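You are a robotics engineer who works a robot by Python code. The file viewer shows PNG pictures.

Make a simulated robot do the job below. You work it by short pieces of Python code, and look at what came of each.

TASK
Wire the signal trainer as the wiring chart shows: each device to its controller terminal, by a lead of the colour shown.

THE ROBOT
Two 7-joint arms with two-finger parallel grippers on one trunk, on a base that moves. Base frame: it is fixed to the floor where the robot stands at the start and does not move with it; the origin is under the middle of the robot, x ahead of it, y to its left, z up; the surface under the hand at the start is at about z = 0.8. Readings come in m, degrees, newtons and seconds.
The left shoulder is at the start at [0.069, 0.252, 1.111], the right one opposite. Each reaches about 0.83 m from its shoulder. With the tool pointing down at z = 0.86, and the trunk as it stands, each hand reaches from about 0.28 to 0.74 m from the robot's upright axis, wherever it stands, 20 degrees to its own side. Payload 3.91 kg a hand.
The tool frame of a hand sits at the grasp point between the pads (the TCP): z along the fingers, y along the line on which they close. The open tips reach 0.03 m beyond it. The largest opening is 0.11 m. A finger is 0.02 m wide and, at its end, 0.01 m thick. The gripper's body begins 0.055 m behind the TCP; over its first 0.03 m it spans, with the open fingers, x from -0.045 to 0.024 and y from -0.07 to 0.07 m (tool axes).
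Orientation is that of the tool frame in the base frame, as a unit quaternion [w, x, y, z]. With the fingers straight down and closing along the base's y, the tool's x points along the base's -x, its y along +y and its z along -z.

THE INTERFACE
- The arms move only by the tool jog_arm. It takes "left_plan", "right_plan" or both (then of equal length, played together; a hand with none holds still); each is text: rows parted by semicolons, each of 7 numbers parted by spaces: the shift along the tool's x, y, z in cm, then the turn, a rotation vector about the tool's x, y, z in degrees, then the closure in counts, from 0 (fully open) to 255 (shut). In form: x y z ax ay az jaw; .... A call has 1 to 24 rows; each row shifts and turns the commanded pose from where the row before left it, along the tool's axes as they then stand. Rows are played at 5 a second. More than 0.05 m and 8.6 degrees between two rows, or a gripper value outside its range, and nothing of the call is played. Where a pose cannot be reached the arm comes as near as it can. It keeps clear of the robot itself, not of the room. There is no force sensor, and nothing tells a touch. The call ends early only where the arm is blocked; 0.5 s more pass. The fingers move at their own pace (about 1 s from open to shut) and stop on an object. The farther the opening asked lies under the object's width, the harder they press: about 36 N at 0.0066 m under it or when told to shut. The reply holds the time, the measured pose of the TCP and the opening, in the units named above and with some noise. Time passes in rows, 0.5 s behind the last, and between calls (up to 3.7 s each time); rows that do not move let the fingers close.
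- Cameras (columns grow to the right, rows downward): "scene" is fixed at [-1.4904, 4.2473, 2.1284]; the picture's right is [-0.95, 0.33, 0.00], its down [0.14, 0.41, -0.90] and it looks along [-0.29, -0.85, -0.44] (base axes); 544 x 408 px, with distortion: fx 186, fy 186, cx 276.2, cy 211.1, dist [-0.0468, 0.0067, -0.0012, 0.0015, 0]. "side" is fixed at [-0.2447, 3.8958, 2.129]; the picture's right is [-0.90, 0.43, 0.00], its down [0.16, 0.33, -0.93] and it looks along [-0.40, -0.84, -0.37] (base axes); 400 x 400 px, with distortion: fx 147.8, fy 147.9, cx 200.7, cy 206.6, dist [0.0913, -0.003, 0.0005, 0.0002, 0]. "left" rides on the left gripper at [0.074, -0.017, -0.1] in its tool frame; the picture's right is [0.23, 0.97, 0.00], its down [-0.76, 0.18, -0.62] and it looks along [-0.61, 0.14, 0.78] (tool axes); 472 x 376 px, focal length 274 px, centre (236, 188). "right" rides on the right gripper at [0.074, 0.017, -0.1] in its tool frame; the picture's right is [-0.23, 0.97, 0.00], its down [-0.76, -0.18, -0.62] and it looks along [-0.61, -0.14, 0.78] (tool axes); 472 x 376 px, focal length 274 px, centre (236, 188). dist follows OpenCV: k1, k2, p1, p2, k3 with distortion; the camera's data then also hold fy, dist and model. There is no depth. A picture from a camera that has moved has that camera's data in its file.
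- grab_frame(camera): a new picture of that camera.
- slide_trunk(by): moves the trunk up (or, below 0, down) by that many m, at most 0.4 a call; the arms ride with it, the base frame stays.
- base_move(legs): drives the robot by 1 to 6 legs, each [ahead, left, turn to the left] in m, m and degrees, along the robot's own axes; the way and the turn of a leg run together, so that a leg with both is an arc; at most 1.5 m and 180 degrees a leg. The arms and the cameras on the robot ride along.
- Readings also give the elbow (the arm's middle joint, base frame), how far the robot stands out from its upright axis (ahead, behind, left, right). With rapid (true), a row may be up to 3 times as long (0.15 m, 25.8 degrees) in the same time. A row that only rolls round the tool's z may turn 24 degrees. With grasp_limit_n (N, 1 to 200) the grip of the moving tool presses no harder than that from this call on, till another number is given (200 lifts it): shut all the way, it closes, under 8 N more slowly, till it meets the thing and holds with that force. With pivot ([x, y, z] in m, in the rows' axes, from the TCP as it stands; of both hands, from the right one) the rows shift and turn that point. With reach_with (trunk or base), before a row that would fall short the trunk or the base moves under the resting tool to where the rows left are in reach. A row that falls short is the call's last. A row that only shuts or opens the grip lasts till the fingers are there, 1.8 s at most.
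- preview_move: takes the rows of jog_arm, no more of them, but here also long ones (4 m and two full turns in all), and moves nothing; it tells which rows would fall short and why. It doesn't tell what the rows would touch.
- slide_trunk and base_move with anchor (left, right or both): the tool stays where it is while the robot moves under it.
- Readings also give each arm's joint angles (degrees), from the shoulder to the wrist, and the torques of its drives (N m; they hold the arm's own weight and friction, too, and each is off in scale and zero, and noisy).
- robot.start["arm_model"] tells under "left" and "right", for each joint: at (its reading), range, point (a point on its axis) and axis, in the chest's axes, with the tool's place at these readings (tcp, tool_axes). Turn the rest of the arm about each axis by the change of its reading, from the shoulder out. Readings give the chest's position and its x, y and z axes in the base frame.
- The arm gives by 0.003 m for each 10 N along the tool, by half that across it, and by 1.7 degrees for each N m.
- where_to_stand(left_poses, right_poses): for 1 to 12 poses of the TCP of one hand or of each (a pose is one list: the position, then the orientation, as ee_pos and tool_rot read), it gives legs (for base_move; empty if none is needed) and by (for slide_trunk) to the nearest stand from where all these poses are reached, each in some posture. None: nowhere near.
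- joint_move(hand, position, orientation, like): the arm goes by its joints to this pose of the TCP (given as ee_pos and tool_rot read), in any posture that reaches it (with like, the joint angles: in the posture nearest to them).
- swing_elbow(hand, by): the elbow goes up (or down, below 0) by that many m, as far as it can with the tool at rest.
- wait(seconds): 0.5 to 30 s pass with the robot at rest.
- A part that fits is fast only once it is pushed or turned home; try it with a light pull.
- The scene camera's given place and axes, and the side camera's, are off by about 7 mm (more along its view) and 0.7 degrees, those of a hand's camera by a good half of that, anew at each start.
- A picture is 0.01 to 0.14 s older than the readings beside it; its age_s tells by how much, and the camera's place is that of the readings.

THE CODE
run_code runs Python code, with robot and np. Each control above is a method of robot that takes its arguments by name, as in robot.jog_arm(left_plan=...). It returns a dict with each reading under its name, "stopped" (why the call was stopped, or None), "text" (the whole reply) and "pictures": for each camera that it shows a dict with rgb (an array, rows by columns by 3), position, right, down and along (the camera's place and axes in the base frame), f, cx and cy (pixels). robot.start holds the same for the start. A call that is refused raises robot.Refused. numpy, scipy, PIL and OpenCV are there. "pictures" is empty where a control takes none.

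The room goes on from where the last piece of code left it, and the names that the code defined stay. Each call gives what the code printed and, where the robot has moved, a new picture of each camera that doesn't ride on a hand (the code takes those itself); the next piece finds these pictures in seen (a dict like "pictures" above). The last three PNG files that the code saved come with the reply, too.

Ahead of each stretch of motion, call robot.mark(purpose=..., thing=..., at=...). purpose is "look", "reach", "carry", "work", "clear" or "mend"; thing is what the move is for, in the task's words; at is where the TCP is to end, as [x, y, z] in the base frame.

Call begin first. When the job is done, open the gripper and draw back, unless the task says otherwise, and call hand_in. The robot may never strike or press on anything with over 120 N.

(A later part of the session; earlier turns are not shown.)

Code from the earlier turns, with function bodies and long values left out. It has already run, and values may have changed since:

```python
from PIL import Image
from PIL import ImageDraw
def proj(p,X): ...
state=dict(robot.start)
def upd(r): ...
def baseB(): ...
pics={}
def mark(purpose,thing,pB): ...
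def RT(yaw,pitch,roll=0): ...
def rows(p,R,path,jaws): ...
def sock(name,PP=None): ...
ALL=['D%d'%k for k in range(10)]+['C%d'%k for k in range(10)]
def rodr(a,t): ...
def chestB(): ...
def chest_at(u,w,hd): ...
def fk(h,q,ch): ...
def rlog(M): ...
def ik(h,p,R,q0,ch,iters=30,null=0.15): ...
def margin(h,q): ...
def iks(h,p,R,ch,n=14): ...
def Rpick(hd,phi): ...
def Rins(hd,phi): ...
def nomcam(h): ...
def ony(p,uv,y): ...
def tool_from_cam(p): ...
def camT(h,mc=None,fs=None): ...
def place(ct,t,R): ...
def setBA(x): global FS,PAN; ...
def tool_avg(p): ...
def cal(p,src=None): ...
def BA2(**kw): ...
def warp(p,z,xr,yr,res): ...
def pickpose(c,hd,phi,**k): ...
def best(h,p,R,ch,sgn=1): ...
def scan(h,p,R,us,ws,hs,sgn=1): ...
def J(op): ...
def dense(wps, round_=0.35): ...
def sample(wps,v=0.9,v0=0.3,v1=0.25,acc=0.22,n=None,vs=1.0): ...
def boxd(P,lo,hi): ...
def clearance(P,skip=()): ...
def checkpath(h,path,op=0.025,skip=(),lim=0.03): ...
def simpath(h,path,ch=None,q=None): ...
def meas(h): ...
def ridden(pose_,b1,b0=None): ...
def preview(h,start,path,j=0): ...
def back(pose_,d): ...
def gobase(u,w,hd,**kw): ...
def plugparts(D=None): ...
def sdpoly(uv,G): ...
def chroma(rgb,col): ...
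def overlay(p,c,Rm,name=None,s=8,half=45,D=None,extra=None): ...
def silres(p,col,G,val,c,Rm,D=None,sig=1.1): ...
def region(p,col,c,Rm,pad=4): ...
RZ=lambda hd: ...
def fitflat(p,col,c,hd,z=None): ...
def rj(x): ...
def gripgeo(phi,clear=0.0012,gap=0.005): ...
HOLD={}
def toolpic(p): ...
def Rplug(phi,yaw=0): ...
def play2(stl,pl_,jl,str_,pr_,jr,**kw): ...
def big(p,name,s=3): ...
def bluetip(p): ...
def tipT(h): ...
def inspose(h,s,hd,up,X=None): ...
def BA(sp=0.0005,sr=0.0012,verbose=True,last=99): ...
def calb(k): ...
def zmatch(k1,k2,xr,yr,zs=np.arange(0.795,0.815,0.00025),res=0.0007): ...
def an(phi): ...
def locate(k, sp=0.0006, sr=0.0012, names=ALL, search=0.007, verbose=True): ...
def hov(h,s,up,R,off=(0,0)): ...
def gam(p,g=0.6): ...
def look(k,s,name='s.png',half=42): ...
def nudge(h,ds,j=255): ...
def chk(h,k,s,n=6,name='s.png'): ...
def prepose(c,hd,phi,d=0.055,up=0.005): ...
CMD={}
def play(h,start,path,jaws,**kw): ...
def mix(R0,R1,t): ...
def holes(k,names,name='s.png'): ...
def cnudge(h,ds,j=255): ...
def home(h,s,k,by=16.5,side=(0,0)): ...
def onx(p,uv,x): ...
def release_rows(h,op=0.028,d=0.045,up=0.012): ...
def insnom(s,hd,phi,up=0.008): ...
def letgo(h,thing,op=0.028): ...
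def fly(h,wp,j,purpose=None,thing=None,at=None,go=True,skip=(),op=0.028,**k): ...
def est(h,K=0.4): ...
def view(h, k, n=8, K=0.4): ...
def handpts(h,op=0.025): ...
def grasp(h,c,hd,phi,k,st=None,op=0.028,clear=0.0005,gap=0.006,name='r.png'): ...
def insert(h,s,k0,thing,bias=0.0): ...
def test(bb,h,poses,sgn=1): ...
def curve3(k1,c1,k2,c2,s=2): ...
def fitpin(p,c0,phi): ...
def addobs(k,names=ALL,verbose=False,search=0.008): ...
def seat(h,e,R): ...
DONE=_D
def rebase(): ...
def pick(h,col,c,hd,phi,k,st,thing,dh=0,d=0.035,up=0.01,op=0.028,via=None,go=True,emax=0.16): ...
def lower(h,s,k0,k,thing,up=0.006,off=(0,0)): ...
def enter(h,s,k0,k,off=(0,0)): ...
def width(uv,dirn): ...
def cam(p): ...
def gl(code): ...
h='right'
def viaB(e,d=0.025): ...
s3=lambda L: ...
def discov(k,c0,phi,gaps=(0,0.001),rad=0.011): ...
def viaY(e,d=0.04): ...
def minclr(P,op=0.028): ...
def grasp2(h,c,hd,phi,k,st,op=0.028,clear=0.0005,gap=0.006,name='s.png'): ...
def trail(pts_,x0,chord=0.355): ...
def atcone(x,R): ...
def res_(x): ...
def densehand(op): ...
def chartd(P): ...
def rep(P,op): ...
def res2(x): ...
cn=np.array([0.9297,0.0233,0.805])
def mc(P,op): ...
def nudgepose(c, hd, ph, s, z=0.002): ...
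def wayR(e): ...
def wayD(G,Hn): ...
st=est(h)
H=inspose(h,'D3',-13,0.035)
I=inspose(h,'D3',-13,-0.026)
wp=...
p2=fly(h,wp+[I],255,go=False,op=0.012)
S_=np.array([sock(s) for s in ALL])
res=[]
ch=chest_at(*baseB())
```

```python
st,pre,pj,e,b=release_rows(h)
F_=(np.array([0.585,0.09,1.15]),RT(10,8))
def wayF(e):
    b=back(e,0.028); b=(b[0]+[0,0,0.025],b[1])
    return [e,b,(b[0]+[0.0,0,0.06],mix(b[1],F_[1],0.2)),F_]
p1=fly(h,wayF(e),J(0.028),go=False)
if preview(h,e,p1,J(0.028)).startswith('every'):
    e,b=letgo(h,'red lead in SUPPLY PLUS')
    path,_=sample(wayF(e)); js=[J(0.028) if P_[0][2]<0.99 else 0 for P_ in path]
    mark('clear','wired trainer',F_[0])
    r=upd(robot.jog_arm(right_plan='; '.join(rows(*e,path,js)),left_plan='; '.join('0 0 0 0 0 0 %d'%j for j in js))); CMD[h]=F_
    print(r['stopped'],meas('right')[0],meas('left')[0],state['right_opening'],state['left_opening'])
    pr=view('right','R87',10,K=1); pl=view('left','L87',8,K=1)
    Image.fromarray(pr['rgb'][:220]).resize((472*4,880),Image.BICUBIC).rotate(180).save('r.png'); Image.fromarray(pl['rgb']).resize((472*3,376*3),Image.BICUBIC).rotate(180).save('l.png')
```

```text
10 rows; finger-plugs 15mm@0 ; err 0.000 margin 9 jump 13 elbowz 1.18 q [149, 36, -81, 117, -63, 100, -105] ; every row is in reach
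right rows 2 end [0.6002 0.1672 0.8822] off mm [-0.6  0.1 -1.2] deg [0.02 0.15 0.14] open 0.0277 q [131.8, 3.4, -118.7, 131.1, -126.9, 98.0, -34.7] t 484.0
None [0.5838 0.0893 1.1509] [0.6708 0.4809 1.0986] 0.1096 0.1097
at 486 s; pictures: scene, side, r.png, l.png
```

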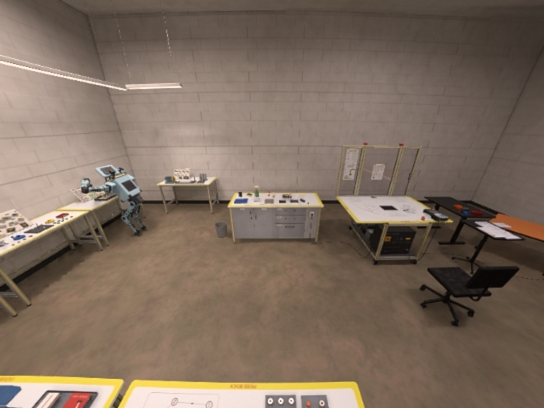

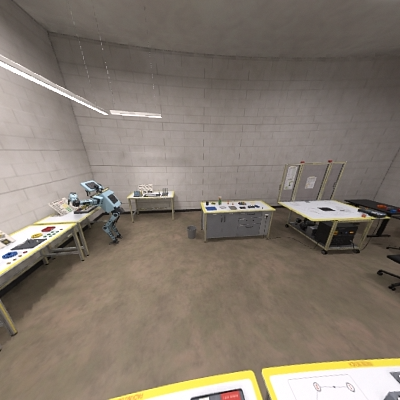

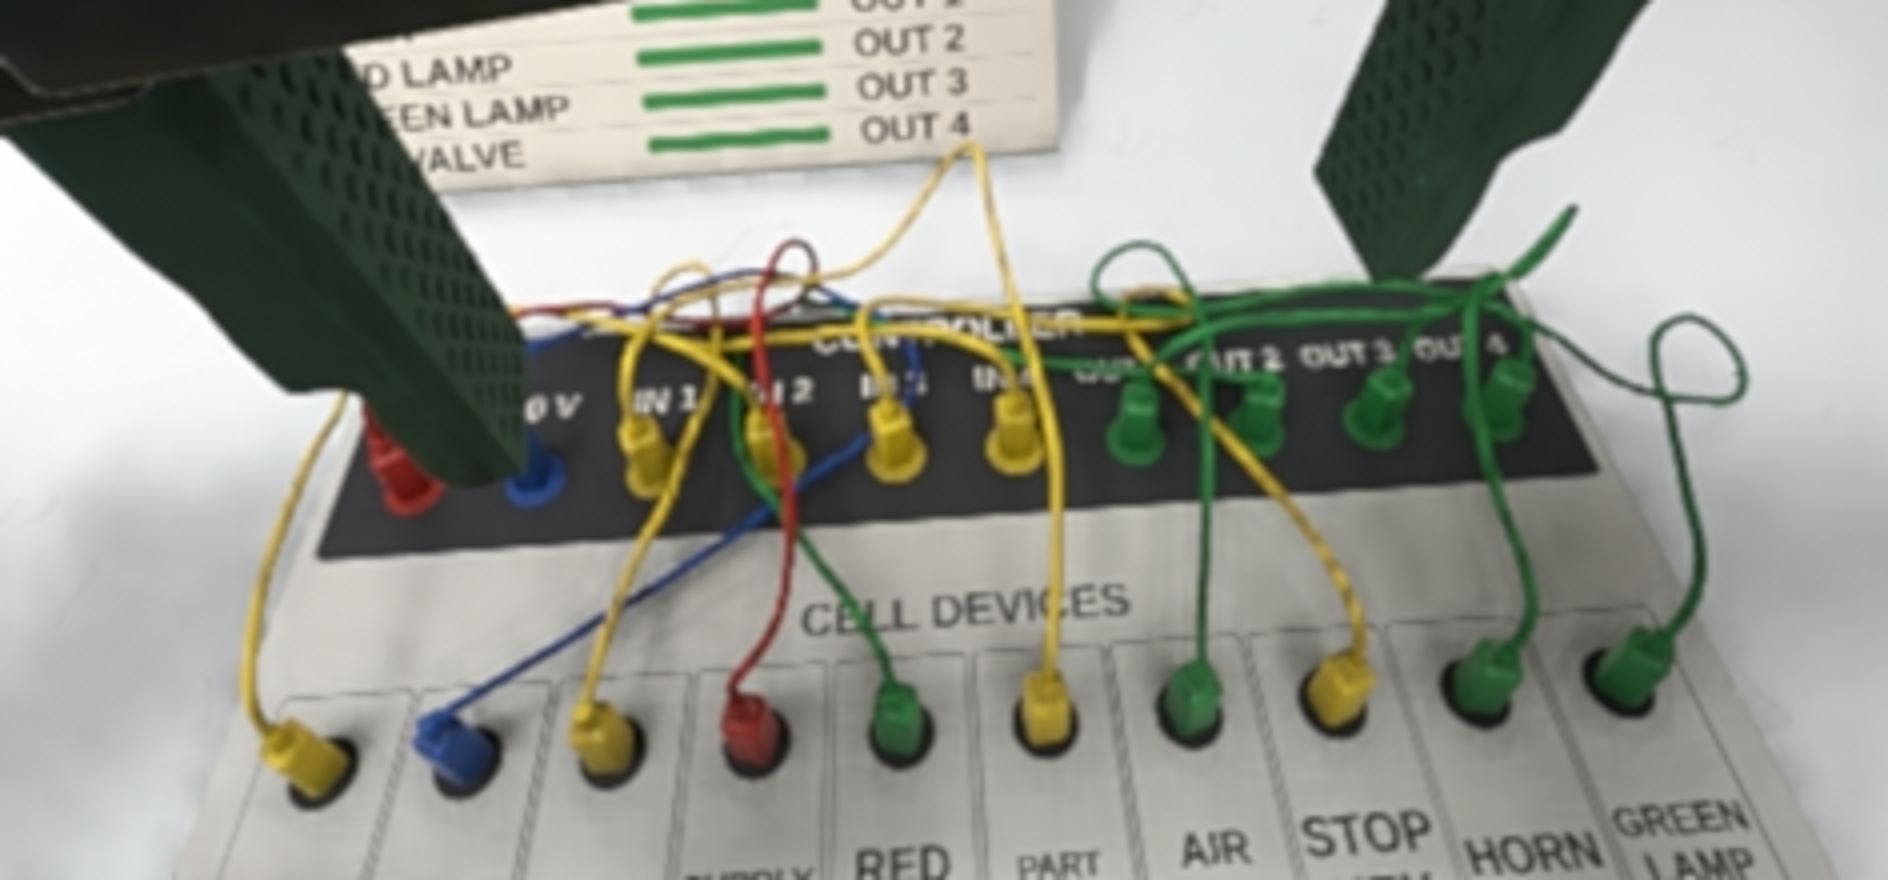

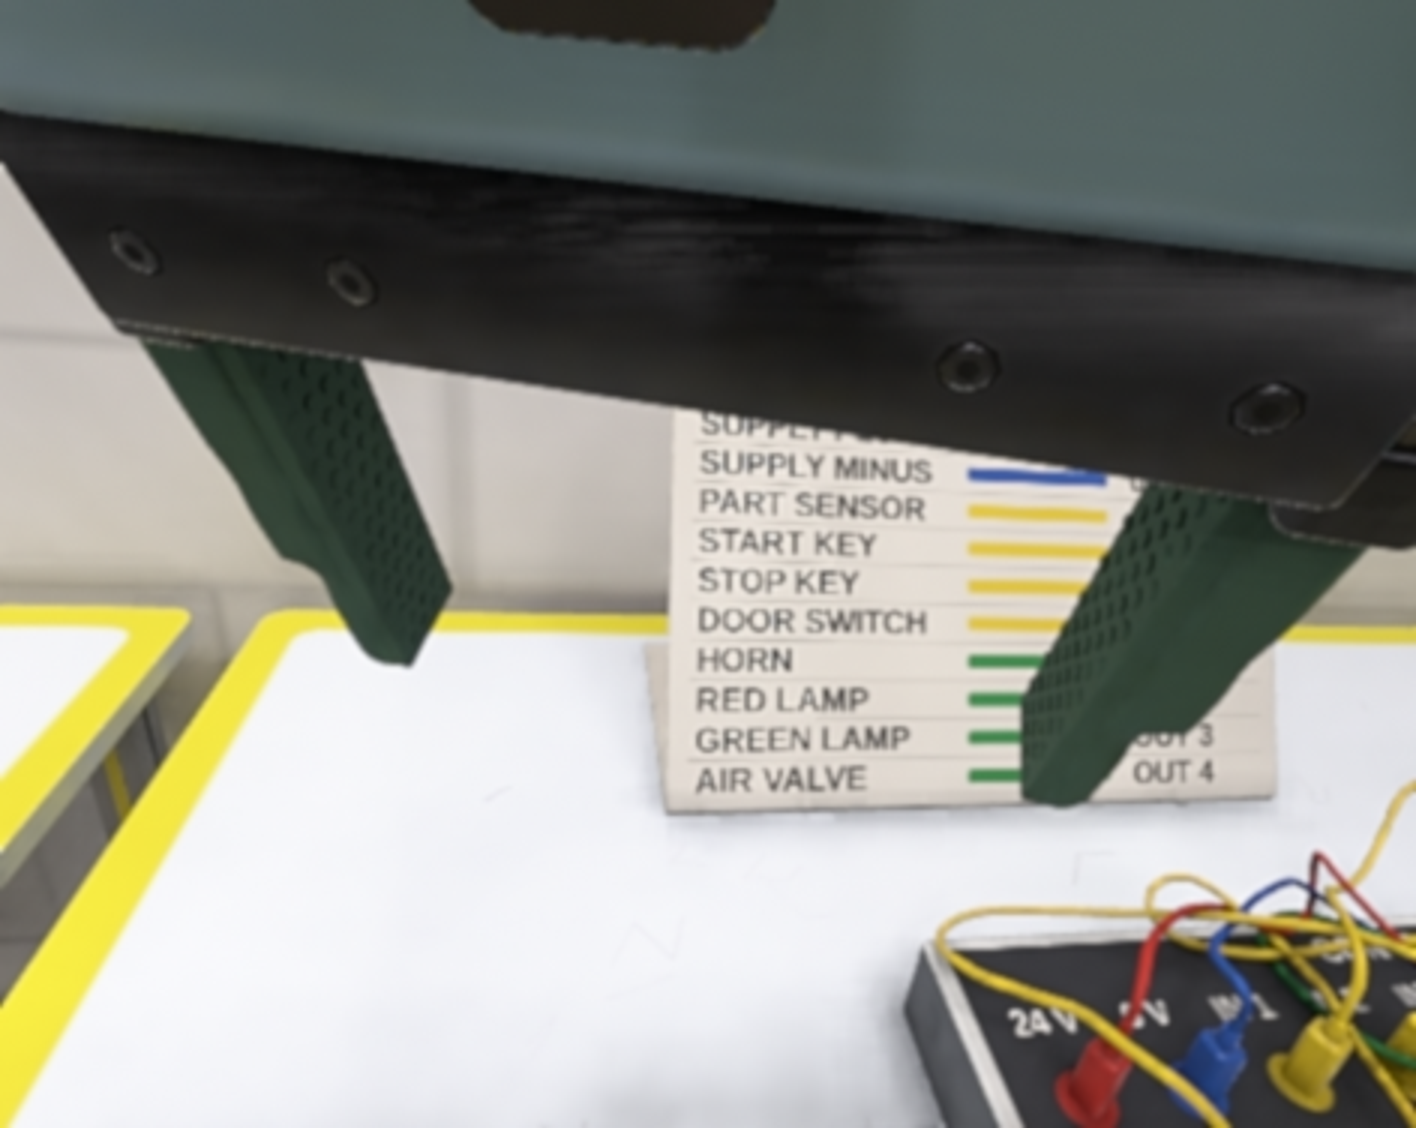

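```python
out_=[]
for k in ('R86','R69','R87'):
    p_=calb(k); im_=Image.fromarray(gam(pics[k],0.8)['rgb'][:215]).resize((472*4,860),Image.BICUBIC); d_=ImageDraw.Draw(im_)
    for s in ALL:
        if (k,s) in(('R86','D3'),('R69','D8')): continue
        for z,col in((0,(0,255,255)),(0.036,(255,0,255))):
            x,y=(proj(p_,sock(s)+[0,0,z])+0.5)*4; d_.ellipse([x-3,y-3,x+3,y+3],fill=col)
    out_.append(im_)
out_[0].save('l.png'); out_[1].save('r.png'); out_[2].save('s.png')
print('chart corner now',proj(calb('R87'),cn),'seen at',(472-1059/4,220-149/4))
```

```text
chart corner now [207.5433 182.1149] seen at (207.25, 182.75)
at 486 s; pictures: l.png, r.png, s.png
```

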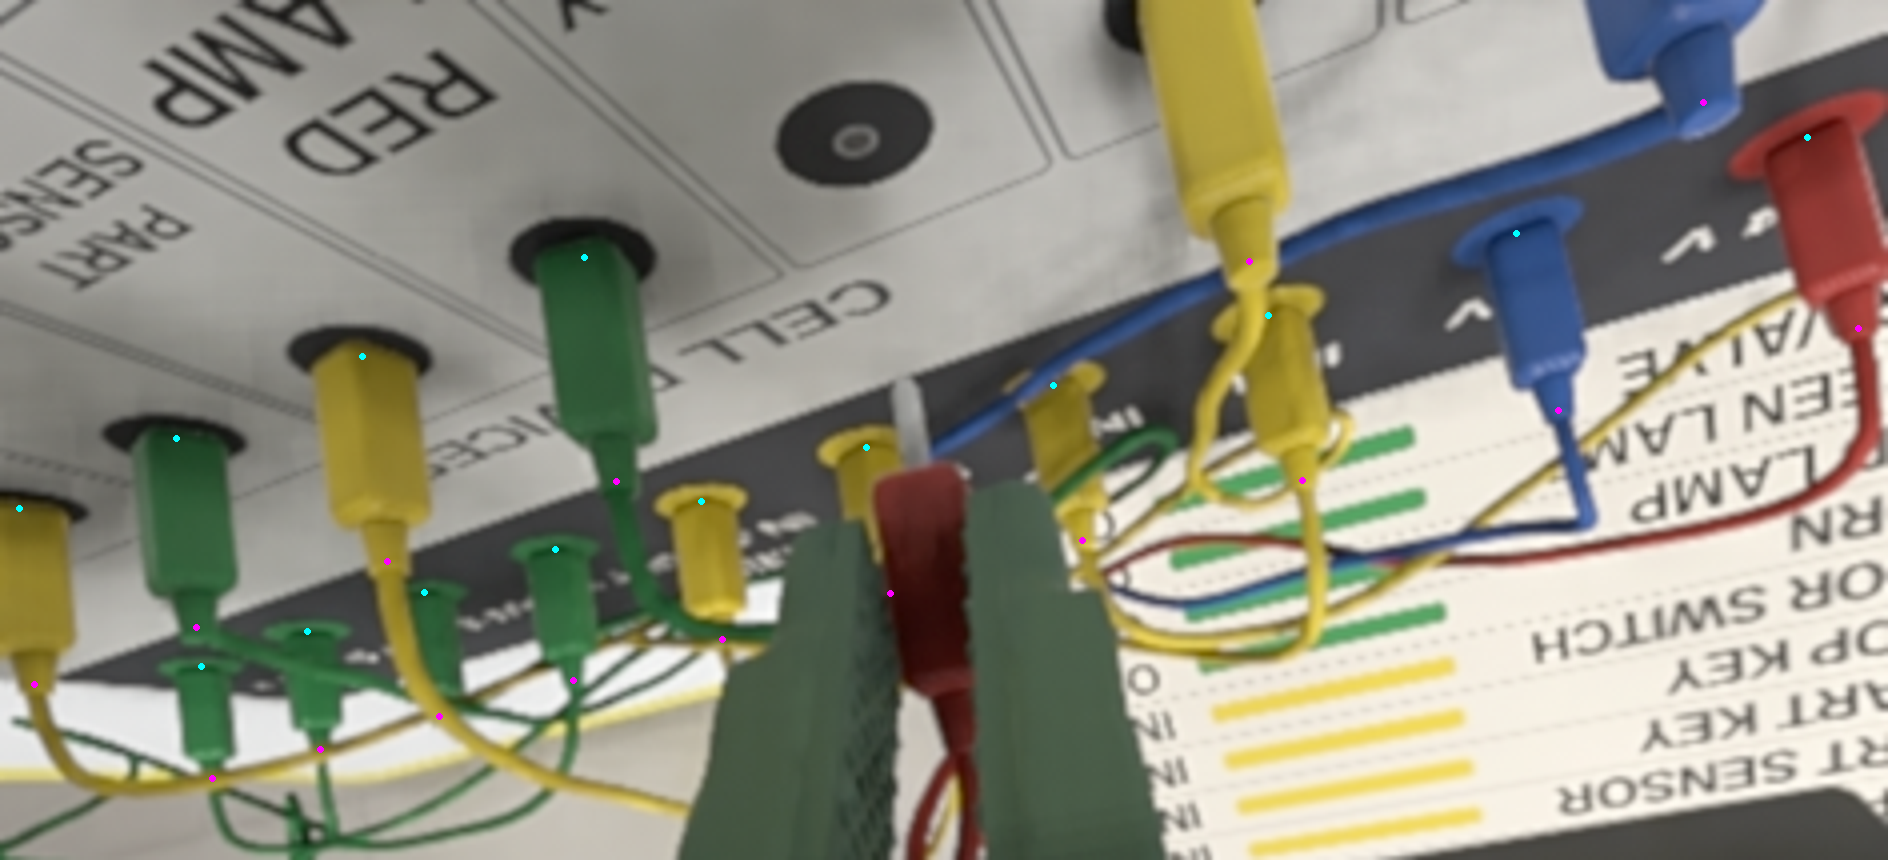

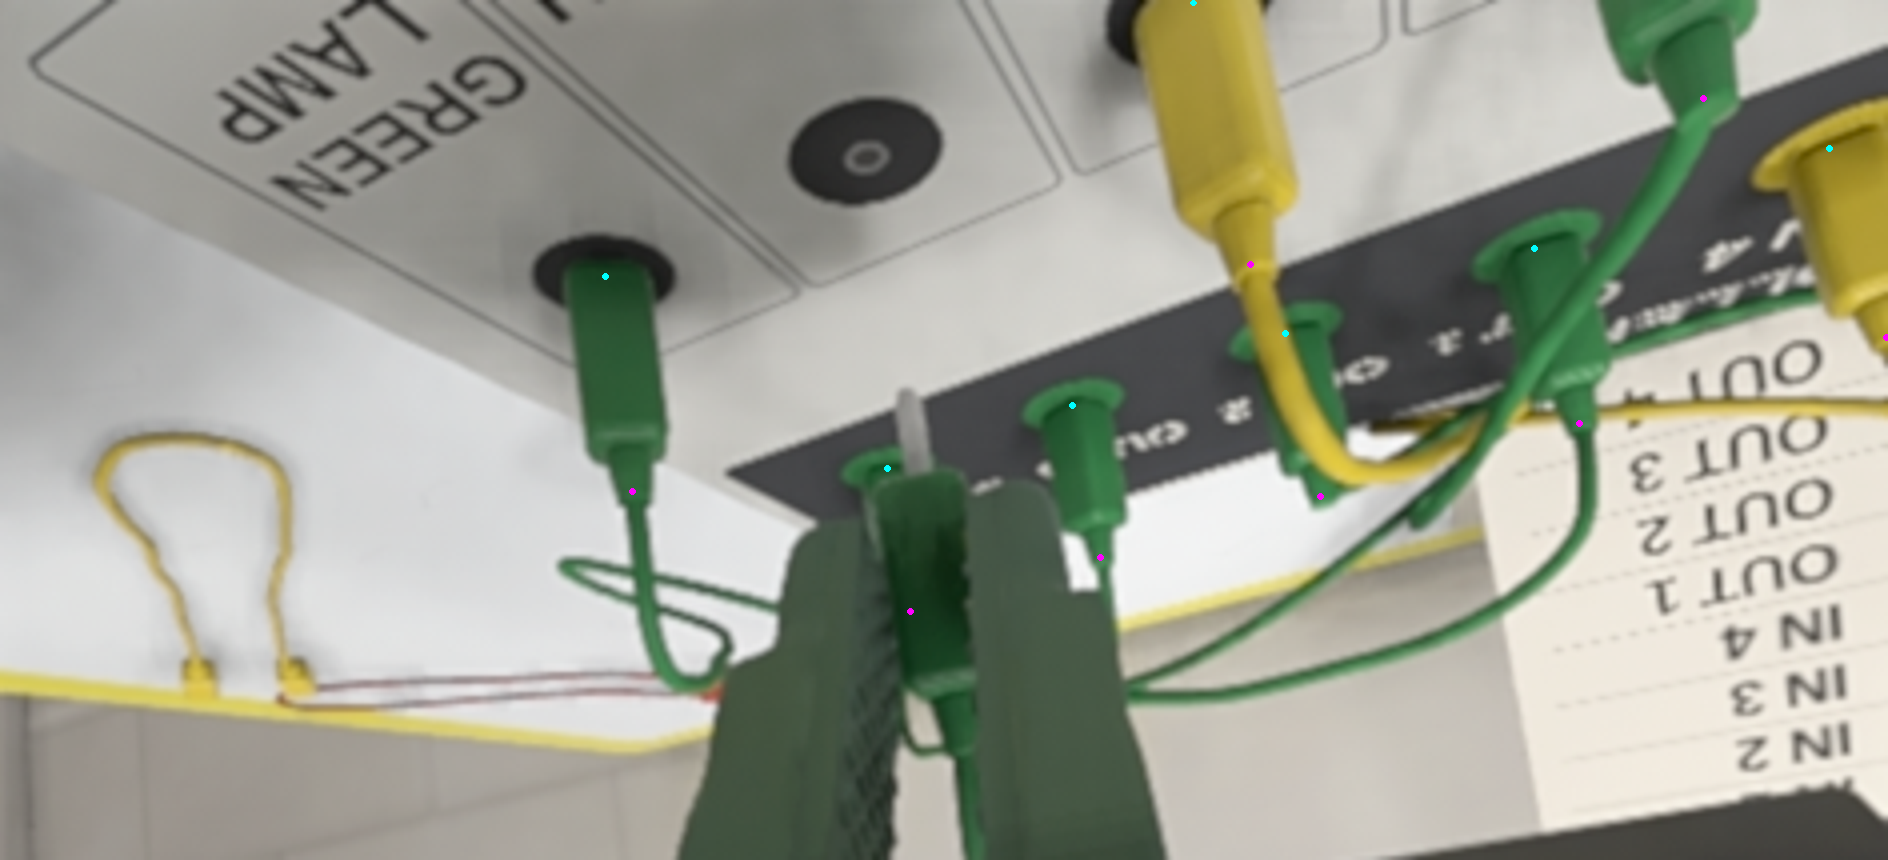

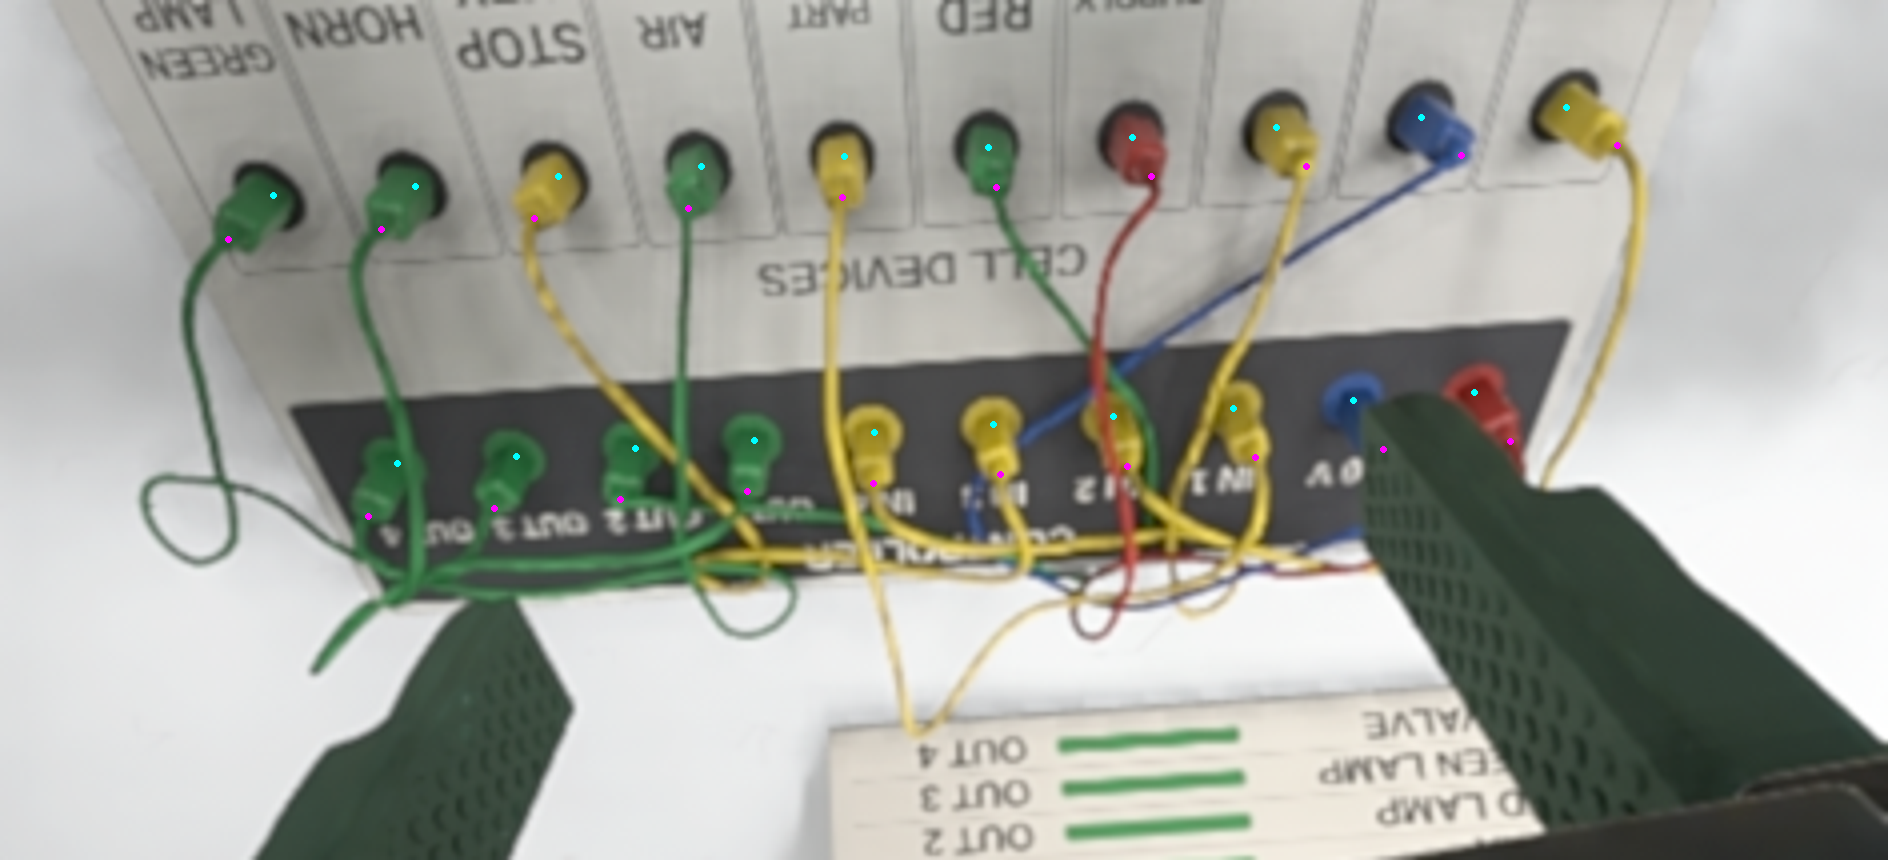

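Request:
hand_in()

```text
Handed in.
```

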